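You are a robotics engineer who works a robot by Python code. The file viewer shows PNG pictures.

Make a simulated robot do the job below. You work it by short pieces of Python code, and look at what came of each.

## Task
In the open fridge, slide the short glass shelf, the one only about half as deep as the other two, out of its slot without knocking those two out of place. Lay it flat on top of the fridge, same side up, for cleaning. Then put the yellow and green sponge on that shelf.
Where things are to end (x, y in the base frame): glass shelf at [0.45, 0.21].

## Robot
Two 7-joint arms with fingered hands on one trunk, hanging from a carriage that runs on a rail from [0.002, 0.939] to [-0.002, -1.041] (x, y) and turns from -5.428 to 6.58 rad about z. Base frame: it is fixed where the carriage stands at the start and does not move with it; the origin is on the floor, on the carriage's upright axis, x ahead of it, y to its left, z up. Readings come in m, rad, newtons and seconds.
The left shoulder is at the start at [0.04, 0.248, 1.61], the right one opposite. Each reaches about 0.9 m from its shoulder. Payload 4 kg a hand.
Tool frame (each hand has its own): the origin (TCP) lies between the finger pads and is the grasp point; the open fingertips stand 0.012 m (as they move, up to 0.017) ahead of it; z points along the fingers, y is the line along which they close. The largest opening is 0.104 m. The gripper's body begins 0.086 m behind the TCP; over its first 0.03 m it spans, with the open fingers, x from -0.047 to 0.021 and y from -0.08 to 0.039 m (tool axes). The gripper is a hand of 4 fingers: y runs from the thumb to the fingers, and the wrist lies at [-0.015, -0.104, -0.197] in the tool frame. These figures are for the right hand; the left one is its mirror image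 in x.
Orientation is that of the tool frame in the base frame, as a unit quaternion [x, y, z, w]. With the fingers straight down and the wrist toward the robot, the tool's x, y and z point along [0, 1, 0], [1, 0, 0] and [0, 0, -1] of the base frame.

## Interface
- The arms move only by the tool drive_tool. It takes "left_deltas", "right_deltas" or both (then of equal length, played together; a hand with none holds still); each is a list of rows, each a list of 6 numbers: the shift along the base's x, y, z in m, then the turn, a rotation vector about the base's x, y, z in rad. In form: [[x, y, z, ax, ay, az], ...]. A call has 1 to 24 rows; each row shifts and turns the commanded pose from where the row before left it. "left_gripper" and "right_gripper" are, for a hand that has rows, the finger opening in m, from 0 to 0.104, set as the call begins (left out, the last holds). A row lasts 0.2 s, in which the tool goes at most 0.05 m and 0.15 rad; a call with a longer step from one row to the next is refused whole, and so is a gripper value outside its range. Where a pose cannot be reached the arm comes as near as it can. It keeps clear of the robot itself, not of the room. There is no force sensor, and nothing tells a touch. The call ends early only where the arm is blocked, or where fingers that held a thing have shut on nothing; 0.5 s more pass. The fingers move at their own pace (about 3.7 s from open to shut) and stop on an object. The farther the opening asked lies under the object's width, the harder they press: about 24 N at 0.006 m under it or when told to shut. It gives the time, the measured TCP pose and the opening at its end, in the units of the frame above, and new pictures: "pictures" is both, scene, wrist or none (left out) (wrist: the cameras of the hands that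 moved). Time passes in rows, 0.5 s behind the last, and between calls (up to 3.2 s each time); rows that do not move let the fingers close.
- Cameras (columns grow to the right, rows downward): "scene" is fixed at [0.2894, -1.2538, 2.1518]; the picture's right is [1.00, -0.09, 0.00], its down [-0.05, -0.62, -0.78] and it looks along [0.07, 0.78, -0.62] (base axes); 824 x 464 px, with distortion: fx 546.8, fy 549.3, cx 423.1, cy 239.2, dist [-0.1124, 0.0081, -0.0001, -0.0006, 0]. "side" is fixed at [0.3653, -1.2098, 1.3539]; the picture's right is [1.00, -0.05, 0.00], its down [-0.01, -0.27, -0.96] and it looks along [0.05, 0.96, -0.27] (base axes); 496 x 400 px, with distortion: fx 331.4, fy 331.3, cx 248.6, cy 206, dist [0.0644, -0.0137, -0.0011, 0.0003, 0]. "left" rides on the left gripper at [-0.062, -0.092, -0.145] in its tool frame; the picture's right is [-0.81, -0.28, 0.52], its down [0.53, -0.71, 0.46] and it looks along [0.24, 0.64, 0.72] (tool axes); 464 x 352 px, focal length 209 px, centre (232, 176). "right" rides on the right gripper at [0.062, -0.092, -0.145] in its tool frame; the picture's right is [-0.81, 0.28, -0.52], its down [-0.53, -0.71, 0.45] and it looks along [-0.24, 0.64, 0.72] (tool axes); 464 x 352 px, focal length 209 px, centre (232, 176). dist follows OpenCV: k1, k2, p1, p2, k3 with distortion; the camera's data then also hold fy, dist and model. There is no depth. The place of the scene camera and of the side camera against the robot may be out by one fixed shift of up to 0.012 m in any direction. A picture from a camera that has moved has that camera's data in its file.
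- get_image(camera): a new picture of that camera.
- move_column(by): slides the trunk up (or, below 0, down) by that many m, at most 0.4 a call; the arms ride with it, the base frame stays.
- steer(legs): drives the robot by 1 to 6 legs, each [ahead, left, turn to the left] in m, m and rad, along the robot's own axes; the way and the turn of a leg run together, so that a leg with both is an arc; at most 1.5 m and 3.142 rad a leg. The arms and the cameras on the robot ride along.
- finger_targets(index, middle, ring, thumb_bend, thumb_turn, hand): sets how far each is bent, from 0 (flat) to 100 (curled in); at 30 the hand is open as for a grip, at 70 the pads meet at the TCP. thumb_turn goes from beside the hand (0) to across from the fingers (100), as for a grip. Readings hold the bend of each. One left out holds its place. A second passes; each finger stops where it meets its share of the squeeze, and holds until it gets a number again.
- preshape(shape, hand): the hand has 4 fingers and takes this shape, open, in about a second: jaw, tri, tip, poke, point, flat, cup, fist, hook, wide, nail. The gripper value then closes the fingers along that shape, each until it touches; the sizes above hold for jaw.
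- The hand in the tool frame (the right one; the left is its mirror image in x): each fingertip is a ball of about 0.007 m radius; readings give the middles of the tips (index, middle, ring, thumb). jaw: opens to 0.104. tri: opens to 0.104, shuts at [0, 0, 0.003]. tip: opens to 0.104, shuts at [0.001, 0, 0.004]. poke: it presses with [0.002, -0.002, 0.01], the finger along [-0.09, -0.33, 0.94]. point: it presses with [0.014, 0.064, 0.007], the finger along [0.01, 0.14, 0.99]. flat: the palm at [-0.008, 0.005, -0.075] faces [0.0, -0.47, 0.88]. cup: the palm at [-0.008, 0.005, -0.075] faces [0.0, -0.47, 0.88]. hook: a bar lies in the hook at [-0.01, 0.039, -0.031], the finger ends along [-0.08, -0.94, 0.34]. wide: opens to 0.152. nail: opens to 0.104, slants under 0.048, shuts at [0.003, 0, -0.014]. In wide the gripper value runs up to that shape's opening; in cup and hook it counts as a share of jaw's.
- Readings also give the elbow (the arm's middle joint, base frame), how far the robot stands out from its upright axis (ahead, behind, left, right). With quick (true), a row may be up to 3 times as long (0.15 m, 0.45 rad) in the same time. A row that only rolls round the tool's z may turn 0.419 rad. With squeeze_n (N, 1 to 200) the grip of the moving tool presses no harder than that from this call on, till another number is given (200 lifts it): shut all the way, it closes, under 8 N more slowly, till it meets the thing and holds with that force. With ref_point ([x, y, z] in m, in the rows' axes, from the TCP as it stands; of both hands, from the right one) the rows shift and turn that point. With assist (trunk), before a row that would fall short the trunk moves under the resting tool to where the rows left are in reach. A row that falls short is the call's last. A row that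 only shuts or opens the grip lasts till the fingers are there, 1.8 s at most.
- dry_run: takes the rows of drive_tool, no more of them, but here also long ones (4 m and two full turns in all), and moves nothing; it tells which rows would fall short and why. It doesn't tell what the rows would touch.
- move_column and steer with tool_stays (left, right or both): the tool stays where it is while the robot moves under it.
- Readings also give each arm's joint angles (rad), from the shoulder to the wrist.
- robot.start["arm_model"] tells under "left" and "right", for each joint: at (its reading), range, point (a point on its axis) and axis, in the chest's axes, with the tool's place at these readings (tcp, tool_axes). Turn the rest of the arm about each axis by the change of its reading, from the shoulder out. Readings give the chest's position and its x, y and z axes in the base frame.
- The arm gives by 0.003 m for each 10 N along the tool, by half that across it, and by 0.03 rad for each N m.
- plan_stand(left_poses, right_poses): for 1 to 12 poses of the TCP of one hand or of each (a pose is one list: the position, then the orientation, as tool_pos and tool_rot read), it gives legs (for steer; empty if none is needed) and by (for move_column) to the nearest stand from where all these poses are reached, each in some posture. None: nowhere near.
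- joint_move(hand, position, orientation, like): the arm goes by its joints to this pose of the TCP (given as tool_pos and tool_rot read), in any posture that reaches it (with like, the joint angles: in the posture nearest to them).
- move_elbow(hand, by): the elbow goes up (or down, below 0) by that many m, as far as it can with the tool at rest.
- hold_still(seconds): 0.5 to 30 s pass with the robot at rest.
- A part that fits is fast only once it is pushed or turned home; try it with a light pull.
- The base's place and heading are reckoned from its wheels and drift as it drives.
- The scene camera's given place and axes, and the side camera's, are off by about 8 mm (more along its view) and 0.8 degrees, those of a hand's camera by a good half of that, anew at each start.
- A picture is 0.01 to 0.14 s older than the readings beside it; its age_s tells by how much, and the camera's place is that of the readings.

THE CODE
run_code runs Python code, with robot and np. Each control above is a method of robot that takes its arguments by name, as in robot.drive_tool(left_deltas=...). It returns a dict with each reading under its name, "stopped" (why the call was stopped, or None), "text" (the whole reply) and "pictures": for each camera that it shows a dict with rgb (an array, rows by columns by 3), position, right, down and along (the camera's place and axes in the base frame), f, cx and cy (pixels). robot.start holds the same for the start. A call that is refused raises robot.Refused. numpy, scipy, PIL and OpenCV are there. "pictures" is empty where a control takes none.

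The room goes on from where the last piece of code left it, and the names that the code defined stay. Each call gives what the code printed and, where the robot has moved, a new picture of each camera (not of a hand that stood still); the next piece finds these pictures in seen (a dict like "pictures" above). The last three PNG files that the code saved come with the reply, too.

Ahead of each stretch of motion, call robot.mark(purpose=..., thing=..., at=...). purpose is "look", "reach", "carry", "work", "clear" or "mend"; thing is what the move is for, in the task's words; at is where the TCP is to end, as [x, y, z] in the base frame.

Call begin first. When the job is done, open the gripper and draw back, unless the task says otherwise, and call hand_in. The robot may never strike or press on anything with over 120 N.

Request:
begin()

```text
The code runs in /workdir/runs/start0.
time: 0.0
left_tool_pos: [0.6413, 0.2483, 1.3699]
left_tool_rot: [0.708, 0.706, 0.0, 0.001]
left_gripper_width: 0.1038
left_shape: jaw
left_bend: [30.0, 30.0, 30.0, 30.0, 97.0]
left_fingertips: [[-0.0061, 0.0581, 0.0028], [0.0116, 0.0592, 0.0042], [0.0274, 0.06, -0.0005], [0.0003, -0.059, 0.0015]]
left_joint angles: [0.639, 0.318, -0.236, 1.674, 0.307, -1.59, 0.255]
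left_elbow: [0.2494, 0.3435, 1.3802]
right_tool_pos: [0.4587, -0.0317, 0.9816]
right_tool_rot: [0.707, 0.707, 0.0, 0.0]
right_gripper_width: 0.1036
right_shape: jaw
right_bend: [30.0, 30.0, 30.0, 30.0, 97.0]
right_fingertips: [[0.0061, 0.0579, 0.0031], [-0.0107, 0.0581, 0.0035], [-0.0278, 0.0594, 0.0], [0.0004, -0.0587, 0.0017]]
right_joint angles: [0.445, 0.309, -1.299, 1.328, -0.136, -0.983, 1.386]
right_elbow: [0.1839, -0.3174, 1.3273]
trunk travel left (down, up): [-0.732, 0.031]
robot x, y, heading: [0.0033, -0.002, -0.004]
stands out: [0.717, 0.094, 0.412, 0.396]
chest position: [-0.0005, 0.0007, 1.609]
chest axes: [[1.0, 0.0, 0.0], [0.0, 1.0, 0.0], [0.0, 0.0, 1.0]]
at 0 s; pictures: scene, right, left, side
```

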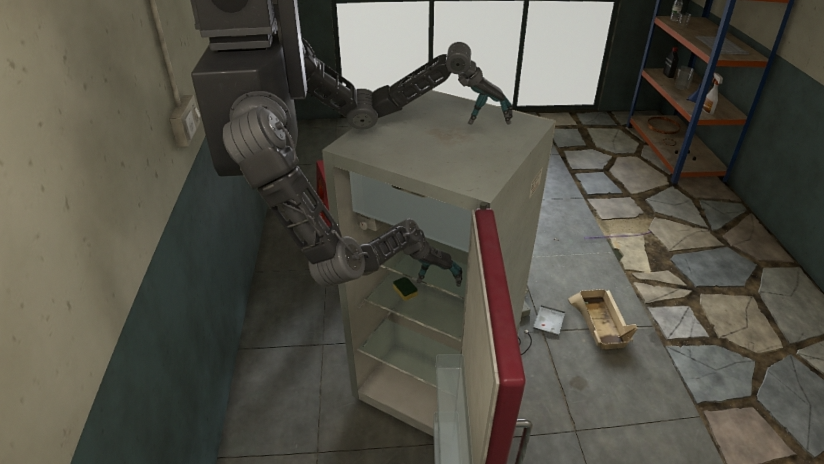

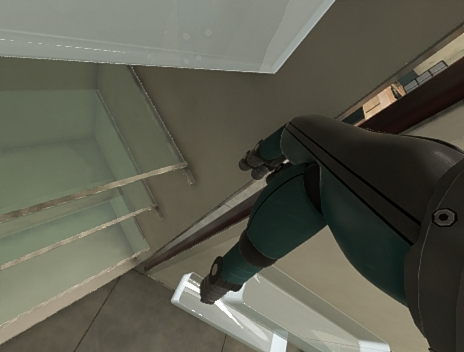

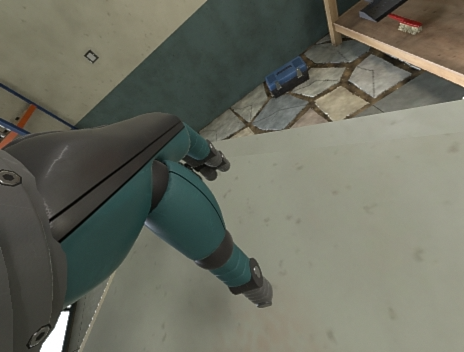

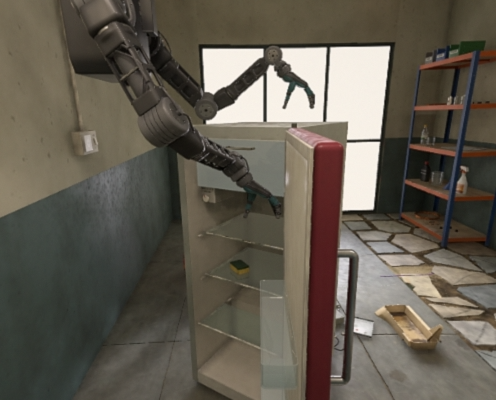

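```python
from PIL import Image
import cv2
print(robot.start.keys())
P=robot.start['pictures']
for k,v in P.items():
    print(k,{a:(b if a!='rgb' else b.shape) for a,b in v.items()})
def crop(p,box,s,name):
    im=Image.fromarray(p['rgb'] if isinstance(p,dict) else p).crop(box)
    im=im.resize((im.width*s,im.height*s),Image.LANCZOS); im.save(name)
crop(P['scene'],(300,70,580,464),3,'a.png')
crop(P['side'],(160,100,380,400),4,'b.png')
crop(P['right'],(0,0,464,352),3,'c.png')
print(robot.start['arm_model'])
```

```text
dict_keys(['stopped', 'text', 'time', 'left_tool_pos', 'left_tool_rot', 'left_gripper_width', 'left_shape', 'left_bend', 'left_fingertips', 'left_joint angles', 'left_elbow', 'right_tool_pos', 'right_tool_rot', 'right_gripper_width', 'right_shape', 'right_bend', 'right_fingertips', 'right_joint angles', 'right_elbow', 'trunk travel left (down, up)', 'robot x, y, heading', 'stands out', 'chest position', 'chest axes', 'pictures', 'arm_model'])
scene {'position': array([ 0.2894, -1.2538,  2.1518]), 'right': array([ 0.9962, -0.0874,  0.    ]), 'down': array([-0.0545, -0.6205, -0.7823]), 'along': array([ 0.0684,  0.7793, -0.6229]), 'f': 546.8, 'cx': 423.1, 'cy': 239.2, 'fy': 549.3, 'dist': array([-1.124e-01,  8.100e-03, -1.000e-04, -6.000e-04,  0.000e+00]), 'model': 'radial', 'age_s': 0.061, 'rgb': (464, 824, 3)}
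right {'position': array([0.367 , 0.0291, 1.1245]), 'right': array([ 0.2755, -0.8095,  0.5184]), 'down': array([-0.7124, -0.534 , -0.4553]), 'along': array([ 0.6454, -0.2439, -0.7238]), 'f': 208.7, 'cx': 232.0, 'cy': 176.0, 'age_s': 0.04, 'rgb': (352, 464, 3)}
left {'position': array([0.5495, 0.1858, 1.5149]), 'right': array([-0.2751, -0.8095, -0.5188]), 'down': array([-0.712 ,  0.5341, -0.4558]), 'along': array([ 0.6461,  0.244 , -0.7232]), 'f': 208.7, 'cx': 232.0, 'cy': 176.0, 'age_s': 0.042, 'rgb': (352, 464, 3)}
side {'position': array([ 0.3653, -1.2098,  1.3539]), 'right': array([ 0.9987, -0.0504,  0.    ]), 'down': array([-0.0136, -0.2692, -0.963 ]), 'along': array([ 0.0486,  0.9618, -0.2696]), 'f': 331.4, 'cx': 248.6, 'cy': 206.0, 'fy': 331.3, 'dist': array([ 0.0644, -0.0137, -0.0011,  0.0003,  0.    ]), 'model': 'radial', 'age_s': 0.094, 'rgb': (400, 496, 3)}
{'left': {'at': [0.63949, 0.31835, -0.23475, 1.67429, 0.30788, -1.59017, 0.25499], 'range': [[-1.15192, 2.96706], [-0.40143, 2.56563], [-2.56563, 2.56563], [0.03491, 2.51327], [-2.86234, 2.86234], [-2.00713, 2.00713], [-3.00197, 3.00197]], 'point': [[0.04, 0.1765, 0.0], [0.04, 0.2483, 0.0], [0.0952, 0.2787, -0.0742], [0.2492, 0.3431, -0.2312], [0.3548, 0.3236, -0.1856], [0.5367, 0.2633, -0.0427], [0.5698, 0.2633, -0.0866]], 'axis': [[0.0, -1.0, 0.0], [0.8024, 0.0, 0.5967], [-0.5667, -0.313, 0.7621], [-0.005, -0.9237, -0.3831], [-0.7609, 0.2521, -0.5978], [-0.2013, -0.9677, -0.1518], [-0.6019, -0.0001, 0.7986]], 'slides': [False, False, False, False, False, False, False], 'tcp': [0.6411, 0.2483, -0.24], 'tool_axes': [[0.0, 1.0, 0.0], [1.0, 0.0, 0.0001], [0.0001, 0.0, -1.0]]}, 'right': {'at': [0.44436, 0.30823, -1.29905, 1.32767, -0.13561, -0.98297, 1.38579], 'range': [[-1.15192, 2.96706], [-0.40143, 2.56563],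 [-2.56563, 2.56563], [0.03491, 2.51327], [-2.86234, 2.86234], [-2.00713, 2.00713], [-3.00197, 3.00197]], 'point': [[0.04, -0.1765, 0.0], [0.04, -0.2483, 0.0], [0.0799, -0.2778, -0.0837], [0.1843, -0.3185, -0.2837], [0.245, -0.2423, -0.3478], [0.354, -0.0468, -0.4317], [0.3871, -0.0468, -0.4757]], 'axis': [[0.0, -1.0, 0.0], [-0.9028, 0.0, -0.43], [0.4097, -0.3034, -0.8603], [0.8347, -0.2558, 0.4877], [0.4558, 0.8179, -0.3511], [0.7853, -0.1838, 0.5912], [0.6015, -0.0002, -0.7989]], 'slides': [False, False, False, False, False, False, False], 'tcp': [0.4584, -0.0319, -0.629], 'tool_axes': [[-0.0001, 1.0, -0.0003], [1.0, 0.0001, -0.0005], [-0.0005, -0.0003, -1.0]]}}
at 0 s; pictures: a.png, b.png, c.png
```

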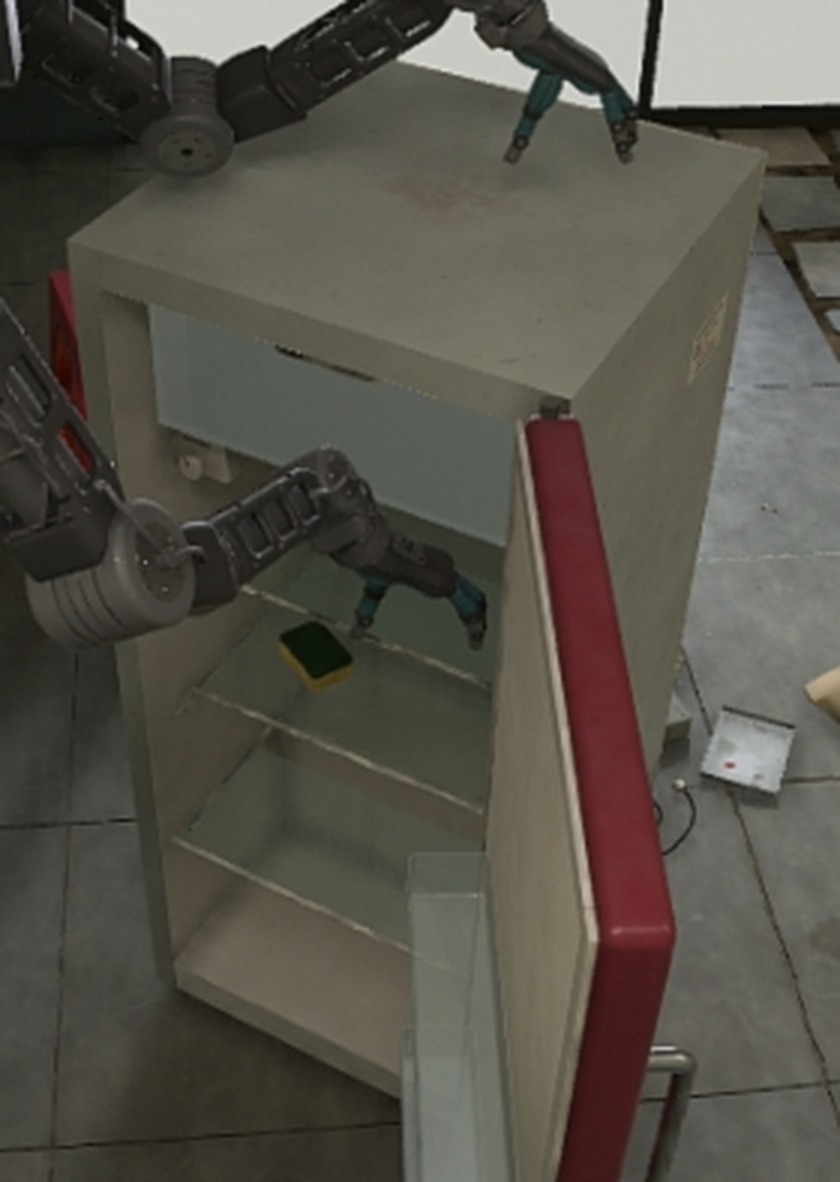

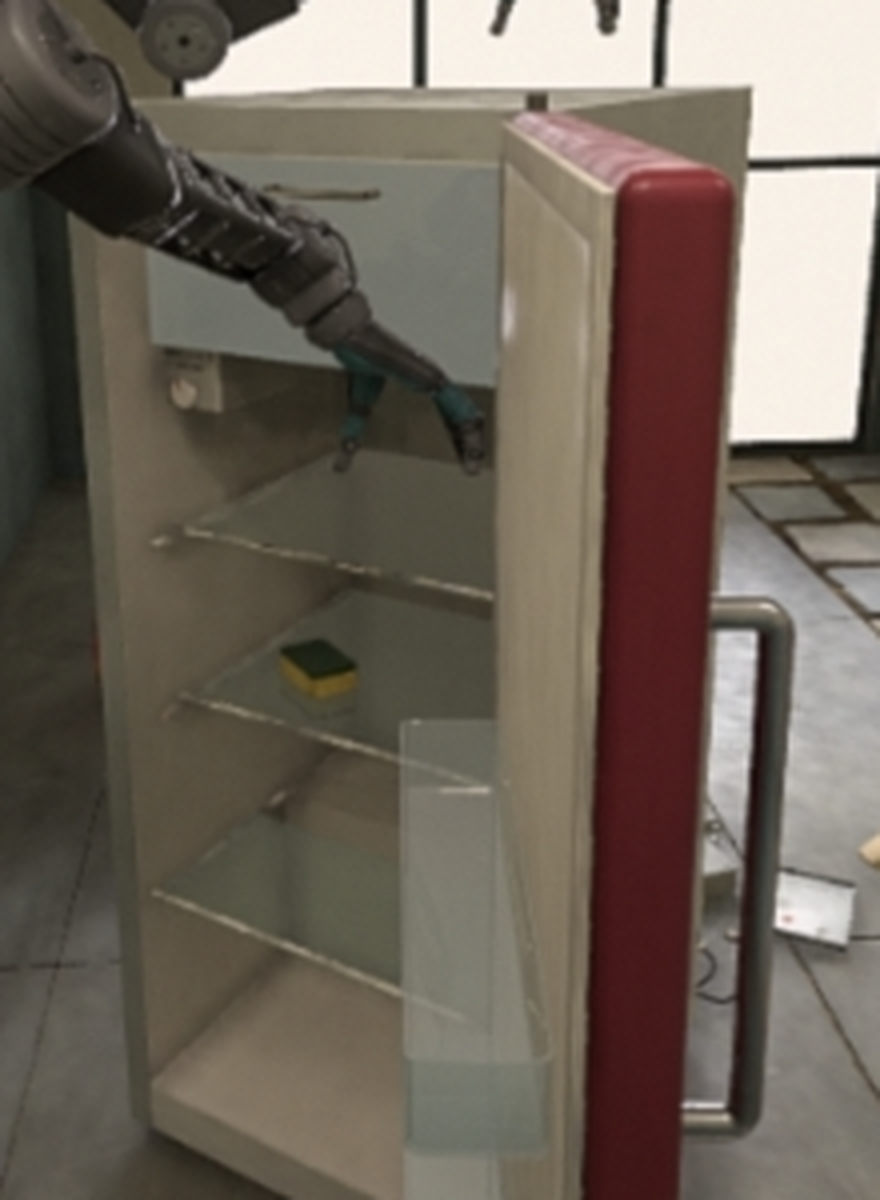

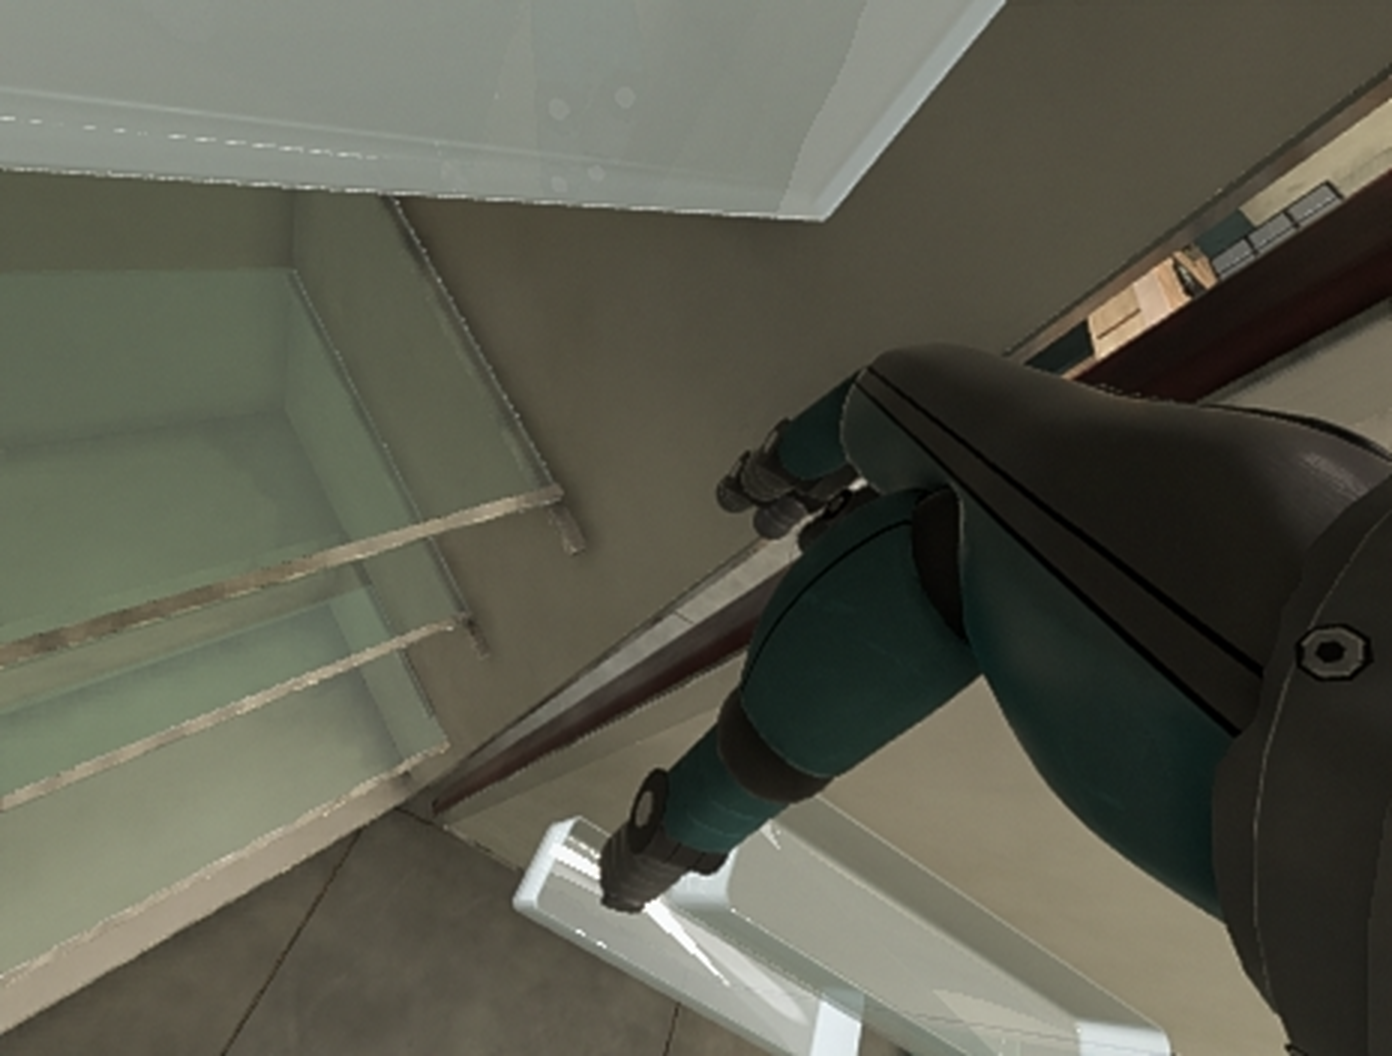

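```python
def K(p): return np.array([[p['f'],0,p['cx']],[0,p.get('fy',p['f']),p['cy']],[0,0,1.]])
def Rc(p): return np.array([p['right'],p['down'],p['along']],float)
def ray(p,uv):
    d=p.get('dist'); d=np.zeros(5) if d is None else np.array(d,float)
    n=cv2.undistortPoints(np.array([[uv]],float),K(p),d)[0,0]
    v=Rc(p).T@np.array([n[0],n[1],1.]); return np.array(p['position'],float),v/np.linalg.norm(v)
def proj(p,X):
    X=np.atleast_2d(np.array(X,float)); d=p.get('dist'); d=np.zeros(5) if d is None else np.array(d,float)
    Xc=(X-p['position'])@Rc(p).T
    return cv2.projectPoints(Xc,np.zeros(3),np.zeros(3),K(p),d)[0][:,0]
def tri(*obs):
    A=np.zeros((3,3));b=np.zeros(3);rs=[]
    for p,uv in obs:
        o,v=ray(p,uv);M=np.eye(3)-np.outer(v,v);A+=M;b+=M@o;rs.append((o,v))
    X=np.linalg.solve(A,b)
    return X.round(4),[round(float(np.linalg.norm(np.cross(X-o,v))),4) for o,v in rs]
def onz(p,uv,z):
    o,v=ray(p,uv);return (o+v*(z-o[2])/v[2]).round(4)
S=P['scene'];D=P['side'];R0=P['right'];L0=P['left']
sa=lambda x,y:(300+x/3-.5+1/6,70+y/3-.5+1/6)
sb=lambda x,y:(160+x/4-.5+1/8,100+y/4-.5+1/8)
sc=lambda x,y:(x/3-.5+1/6,y/3-.5+1/6)
print('top back right',tri((S,sa(766,153)),(D,sb(751,88))))
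print('hinge',tri((S,sa(554,402)),(D,sb(537,94))))
print('low shelf FL',tri((S,sa(175,838)),(D,sb(155,891))))
print('mid shelf FL',tri((S,sa(195,688)),(D,sb(181,695))))
print('bottom FL',tri((S,sa(174,968)),(D,sb(153,1102))))
print('sponge',tri((S,sa(316,648)),(D,sb(318,657))))
print('freezer BL',tri((S,sa(160,424)),(D,sb(153,345))))
print('thumb',tri((S,sa(359,632)),(D,sb(342,464))))
print('lthumb',tri((S,sa(511,156)),(D,sb(497,30))))
crop(S,(335,250,475,420),7,'a.png')
crop(D,(185,215,305,365),8,'b.png')
crop(R0,(0,140,210,350),6,'c.png')
```

```text
top back right (array([0.904 , 0.4061, 1.3106]), [0.0126, 0.0126])
hinge (array([ 0.5648, -0.0775,  1.32  ]), [0.0083, 0.0083])
low shelf FL (array([0.1576, 0.3538, 0.2699]), [0.0177, 0.0177])
mid shelf FL (array([0.2018, 0.3925, 0.537 ]), [0.0135, 0.0135])
bottom FL (array([ 0.1325,  0.3932, -0.0999]), [0.0234, 0.0234])
sponge (array([0.3782, 0.4143, 0.5774]), [0.0185, 0.0185])
freezer BL (array([0.1906, 0.3477, 1.019 ]), [0.0117, 0.0117])
thumb (array([0.4014, 0.0182, 0.9704]), [0.0124, 0.0124])
lthumb (array([0.5837, 0.2912, 1.376 ]), [0.0106, 0.0106])
at 0 s; pictures: a.png, b.png, c.png
```

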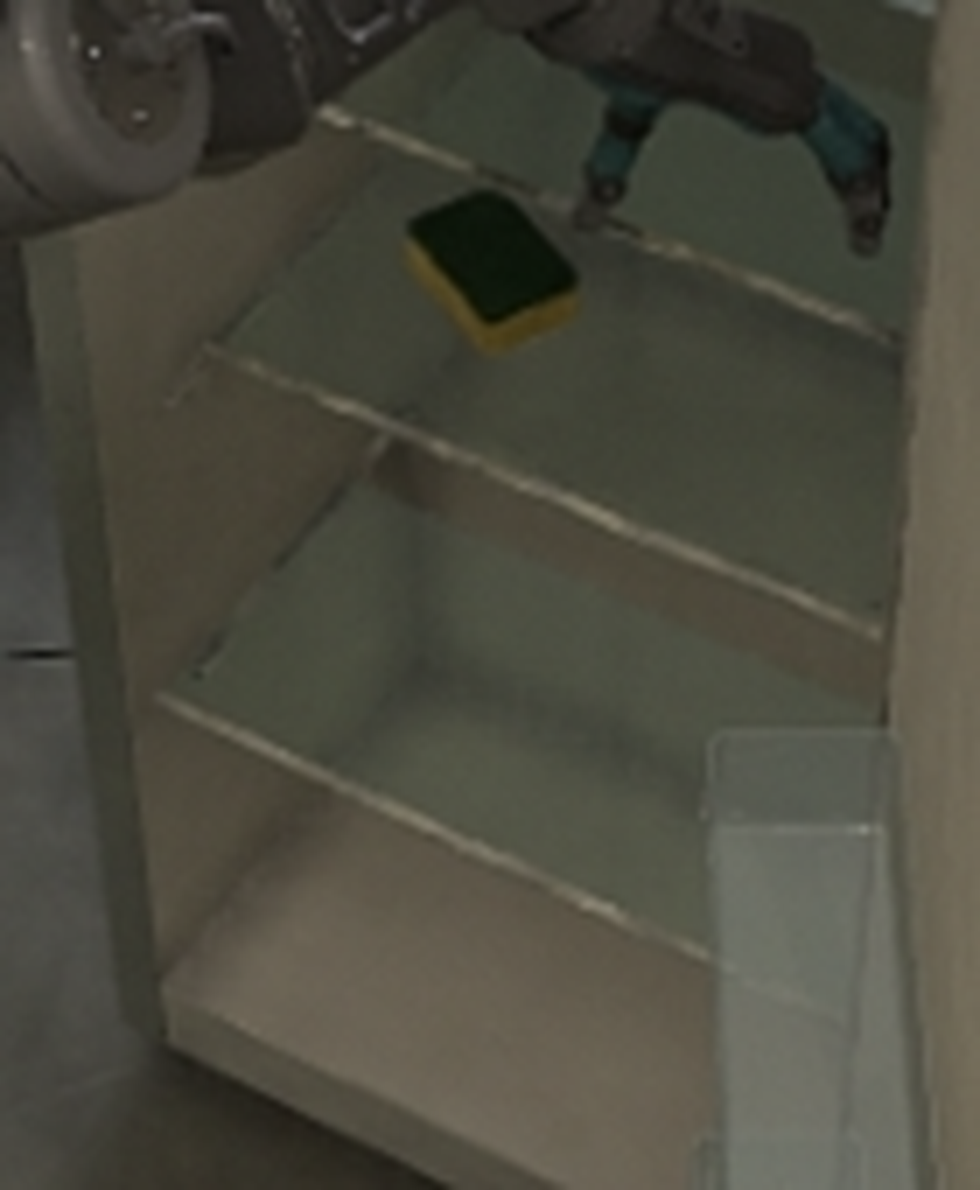

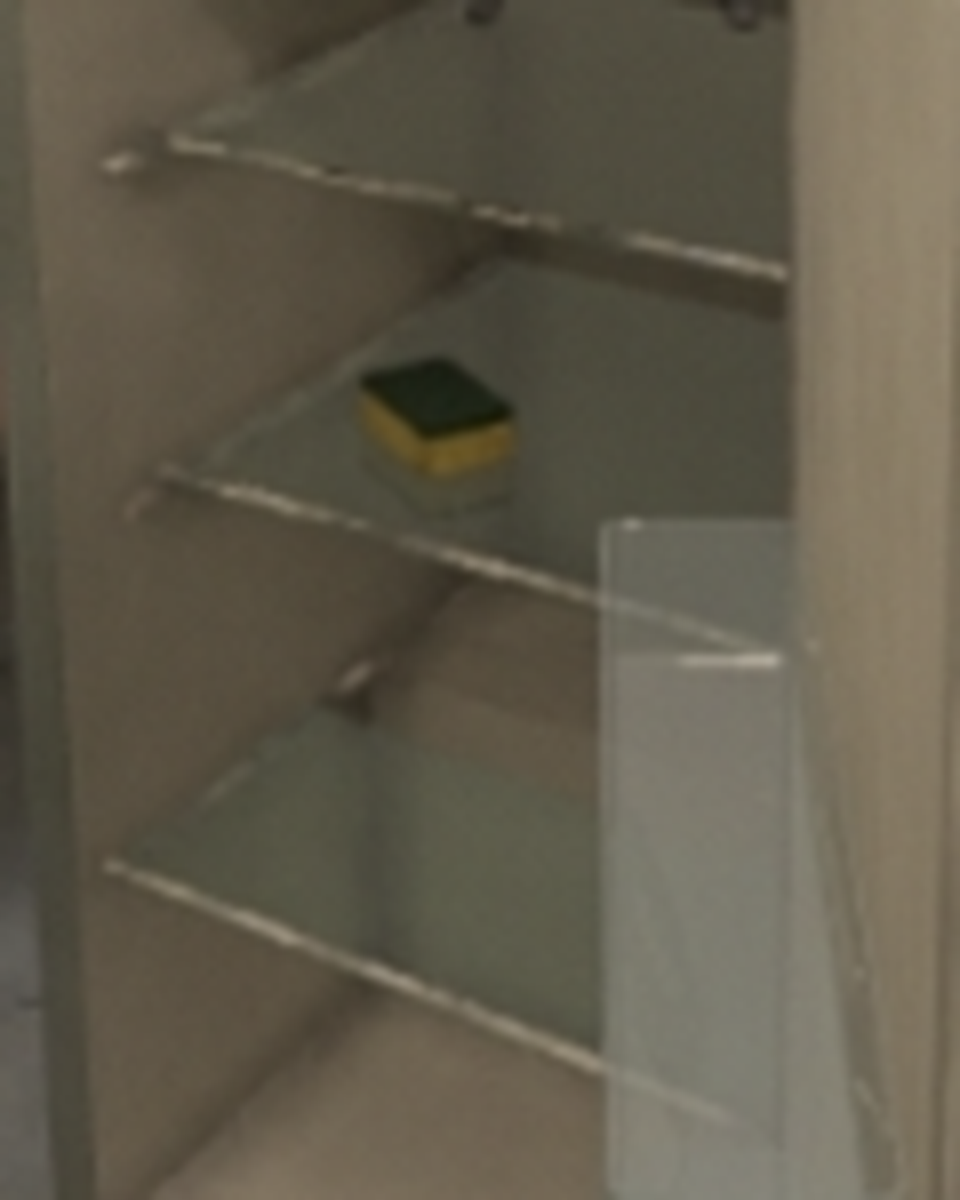

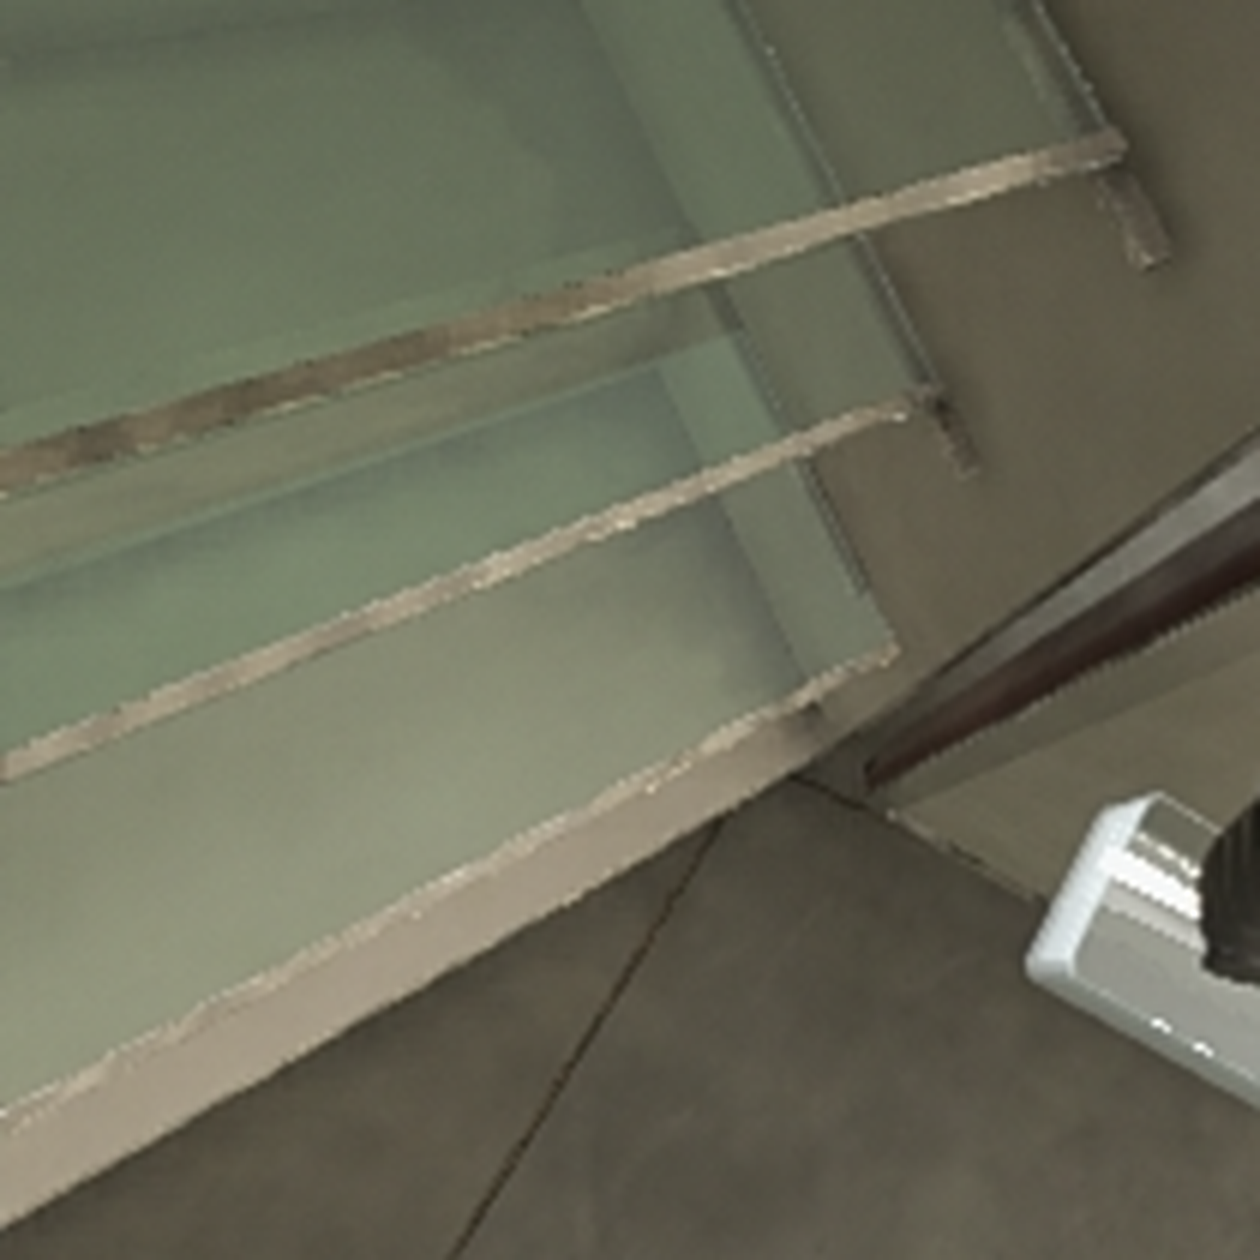

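```python
def grab(cam,n=6):
    ims=[]
    for i in range(n):
        r=robot.get_image(camera=cam); p=r['pictures'][cam]; ims.append(p['rgb'].astype(float))
    p=dict(p); p['rgb']=np.clip(np.mean(ims,0),0,255).astype(np.uint8); p['flt']=np.mean(ims,0); return p
S=grab('scene');D=grab('side');R0=grab('right',3);L0=grab('left',3)
from PIL import ImageDraw
def view(p,box,s,name,gain=1.5,pts=None,lines=None,grid=10):
    a=p.get('flt',p['rgb'].astype(float))
    a=np.clip(a*gain,0,255).astype(np.uint8)
    im=Image.fromarray(a).crop(box); im=im.resize((im.width*s,im.height*s),Image.BICUBIC)
    d=ImageDraw.Draw(im)
    T=lambda u,v:((u+.5-box[0])*s,(v+.5-box[1])*s)
    if grid:
        for u in range(-(-box[0]//grid)*grid,box[2],grid):
            x=T(u,0)[0]; d.line([(x,0),(x,6)],fill='yellow'); d.text((x+2,6),str(u),fill='yellow')
        for v in range(-(-box[1]//grid)*grid,box[3],grid):
            y=T(0,v)[1]; d.line([(0,y),(6,y)],fill='yellow'); d.text((8,y-5),str(v),fill='yellow')
    if pts is not None:
        for u,v in pts:
            x,y=T(u,v); d.ellipse([x-3,y-3,x+3,y+3],outline='red')
    if lines is not None:
        for L in lines:
            d.line([T(u,v) for u,v in L],fill='red')
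    if name: im.save(name)
    return im
from scipy.spatial.transform import Rotation as Rot
def tips(r,h): return np.array(r[h+'_tool_pos'])+Rot.from_quat(r[h+'_tool_rot']).apply(r[h+'_fingertips'])
st=robot.start
TP=np.vstack([tips(st,'left'),tips(st,'right')])
def sheet(ims,name,cols=2):
    w=max(i.width for i in ims);h=max(i.height for i in ims)
    o=Image.new('RGB',(w*cols,h*(-(-len(ims)//cols))))
    for k,i in enumerate(ims): o.paste(i,(k%cols*w,k//cols*h))
    o.save(name)
sheet([view(S,(460,90,520,135),10,None,pts=proj(S,TP)),view(S,(410,255,470,300),10,None,2.2,pts=proj(S,TP)),
view(D,(270,75,330,120),10,None,1,pts=proj(D,TP)),view(D,(235,185,295,230),10,None,2.2,pts=proj(D,TP))],'a.png')
print(proj(S,TP).round(1),proj(D,TP).round(1))
view(S,(310,80,570,230),5,'b.png',grid=20)
view(D,(170,110,360,215),7,'c.png',1.2)
```

```text
[[512.6 130.1]
 [511.7 127.9]
 [511.  124.2]
 [475.1 130.1]
 [461.2 285.4]
 [462.1 289.2]
 [463.3 292.2]
 [424.2 288.6]] [[310.4 109.2]
 [309.7 109.6]
 [309.1 108.5]
 [282.5 109.1]
 [272.9 216.8]
 [273.5 218.3]
 [274.4 218.8]
 [242.  217.4]]
at 0 s; pictures: a.png, b.png, c.png
```

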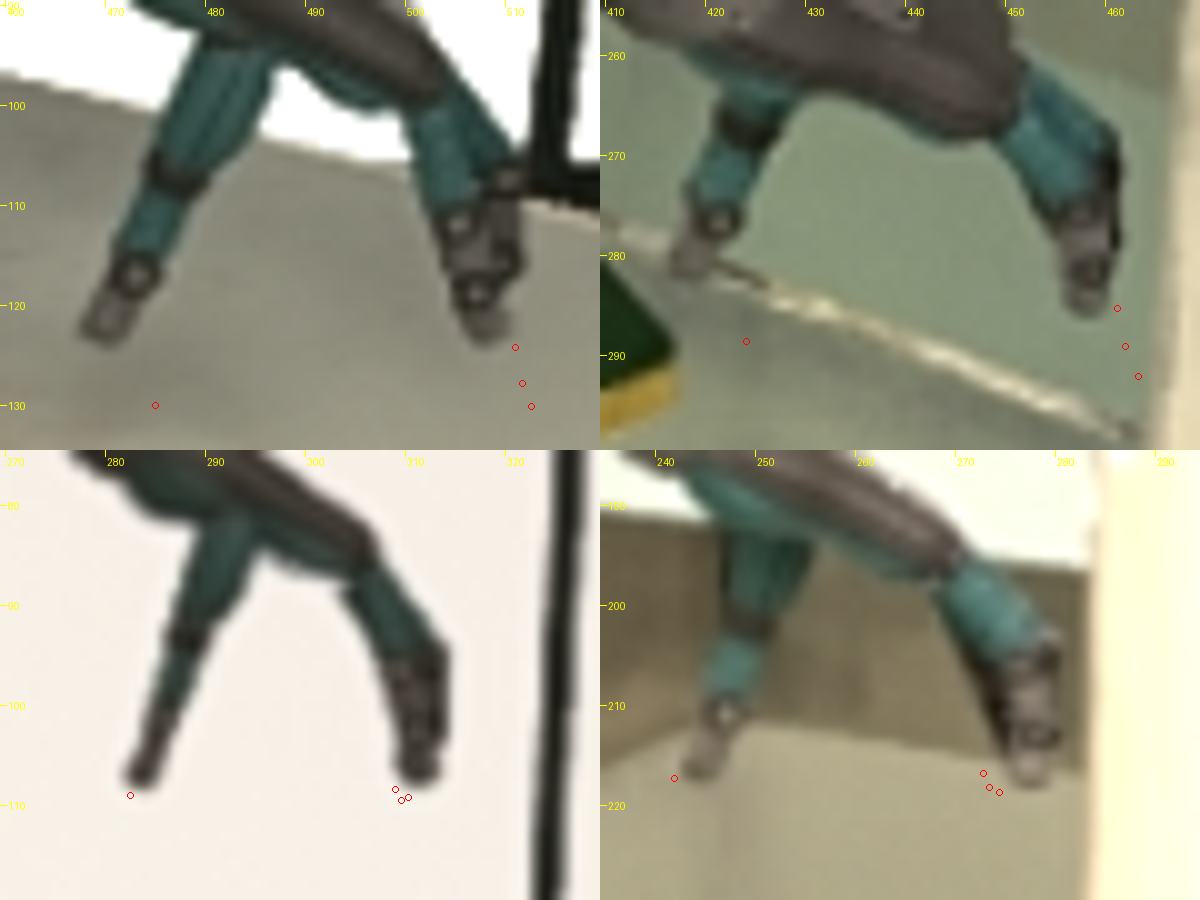

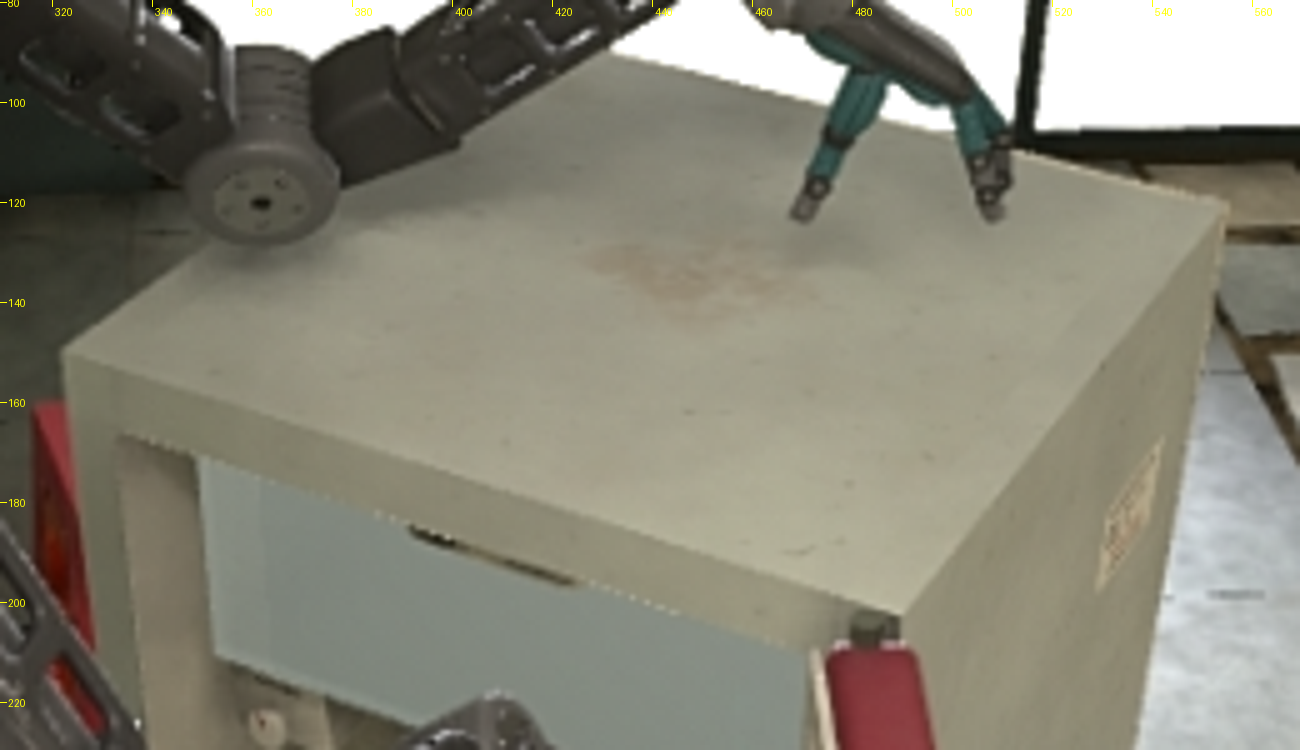

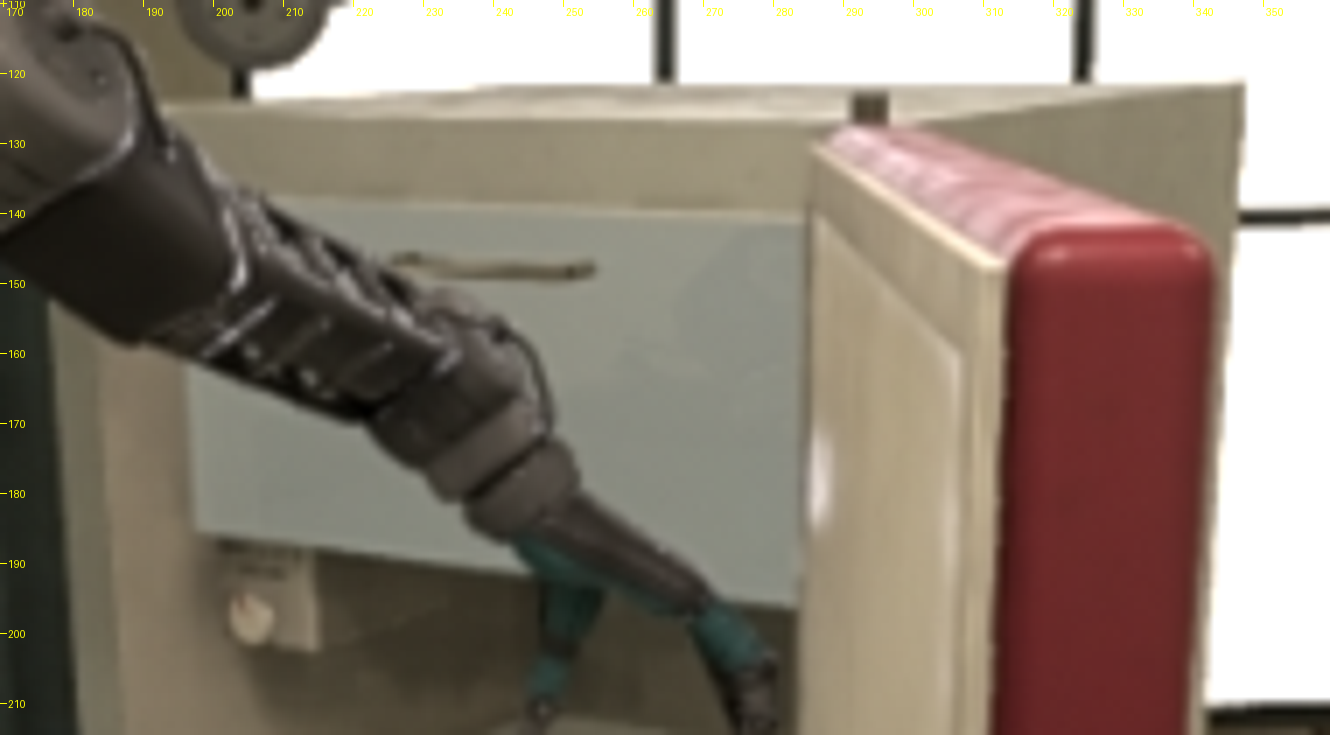

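```python
view(S,(335,255,480,445),7,'a.png',2.2)
view(D,(180,205,310,400),7,'b.png',2.0)
view(R0,(0,40,300,352),4,'c.png',1.5,pts=proj(R0,TP[4:]),grid=20)
```

```text
at 0 s; pictures: a.png, b.png, c.png
```

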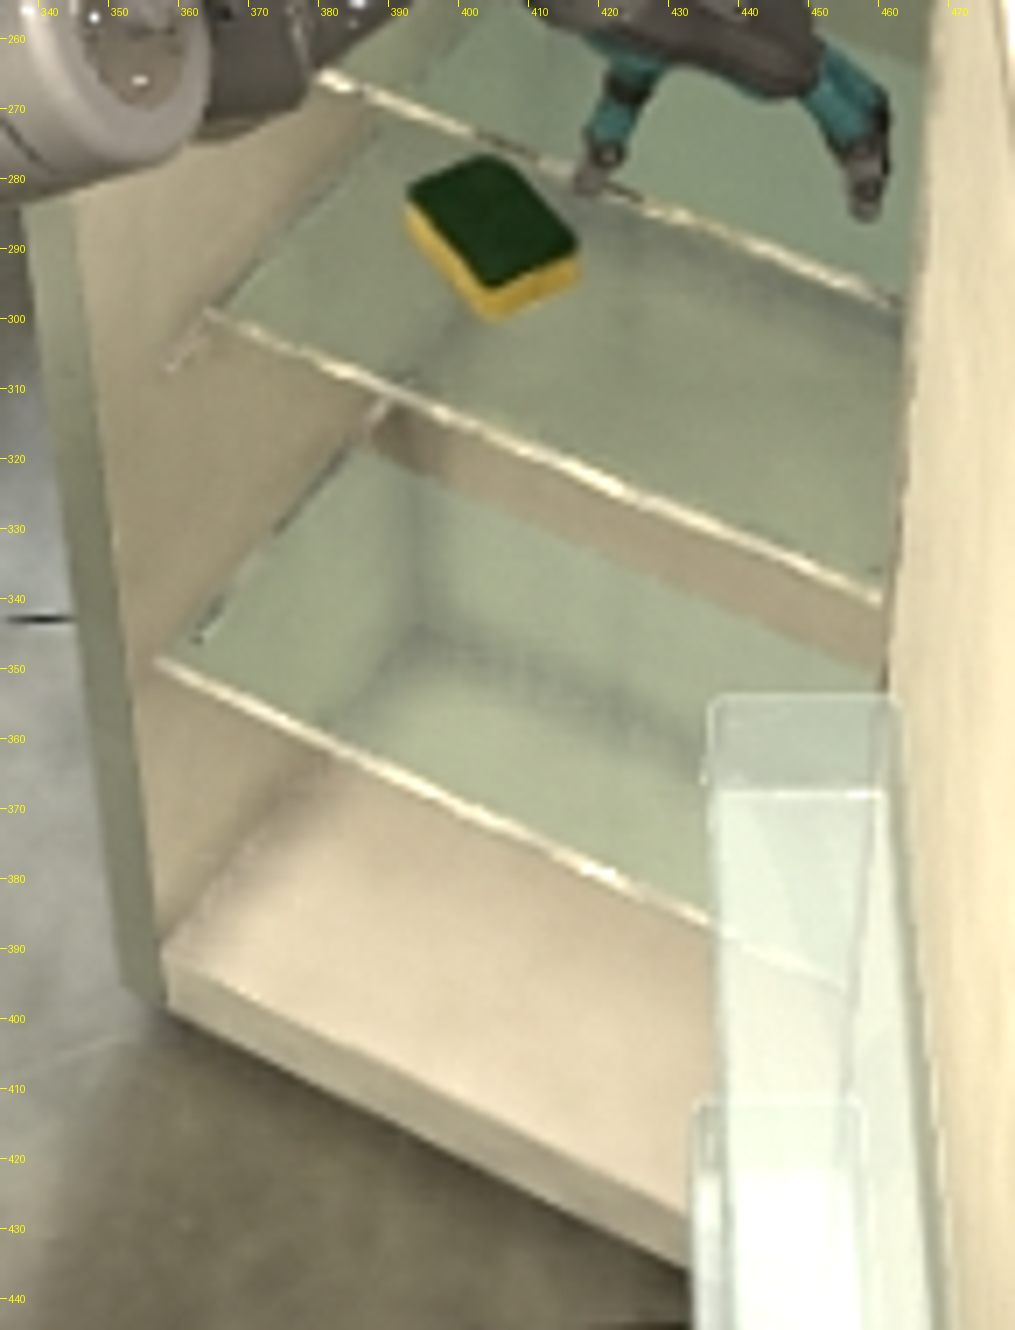

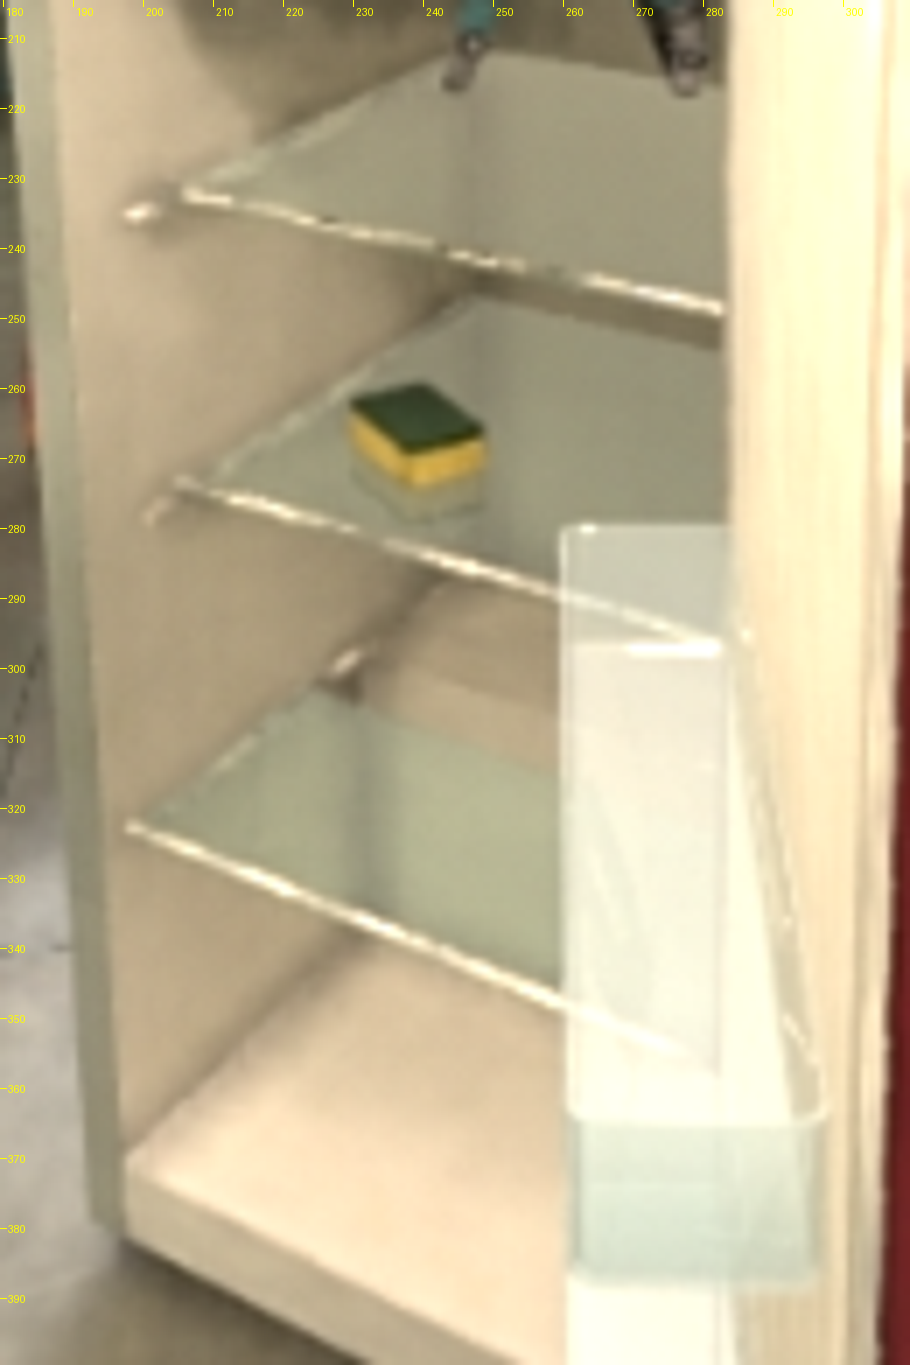

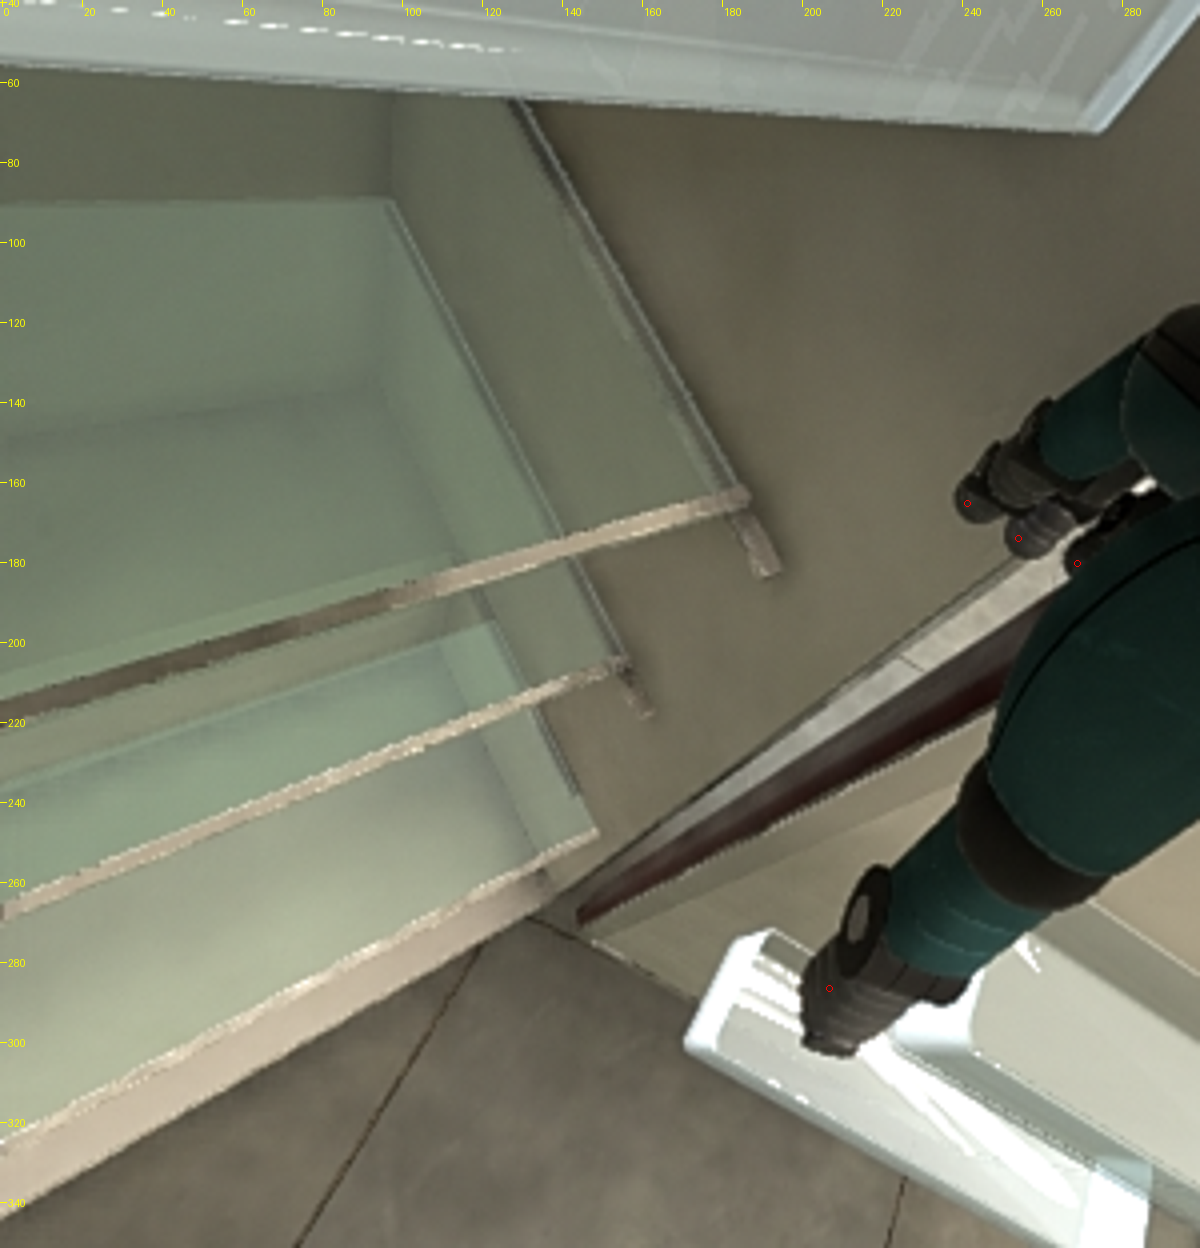

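```python
view(L0,(0,0,464,352),3,'a.png',1.2,pts=proj(L0,TP[:4]),grid=20)
view(S,(400,180,560,464),4,'b.png',1.6,grid=20)
view(D,(240,110,380,400),4,'c.png',1.4,grid=20)
```

```text
at 0 s; pictures: a.png, b.png, c.png
```

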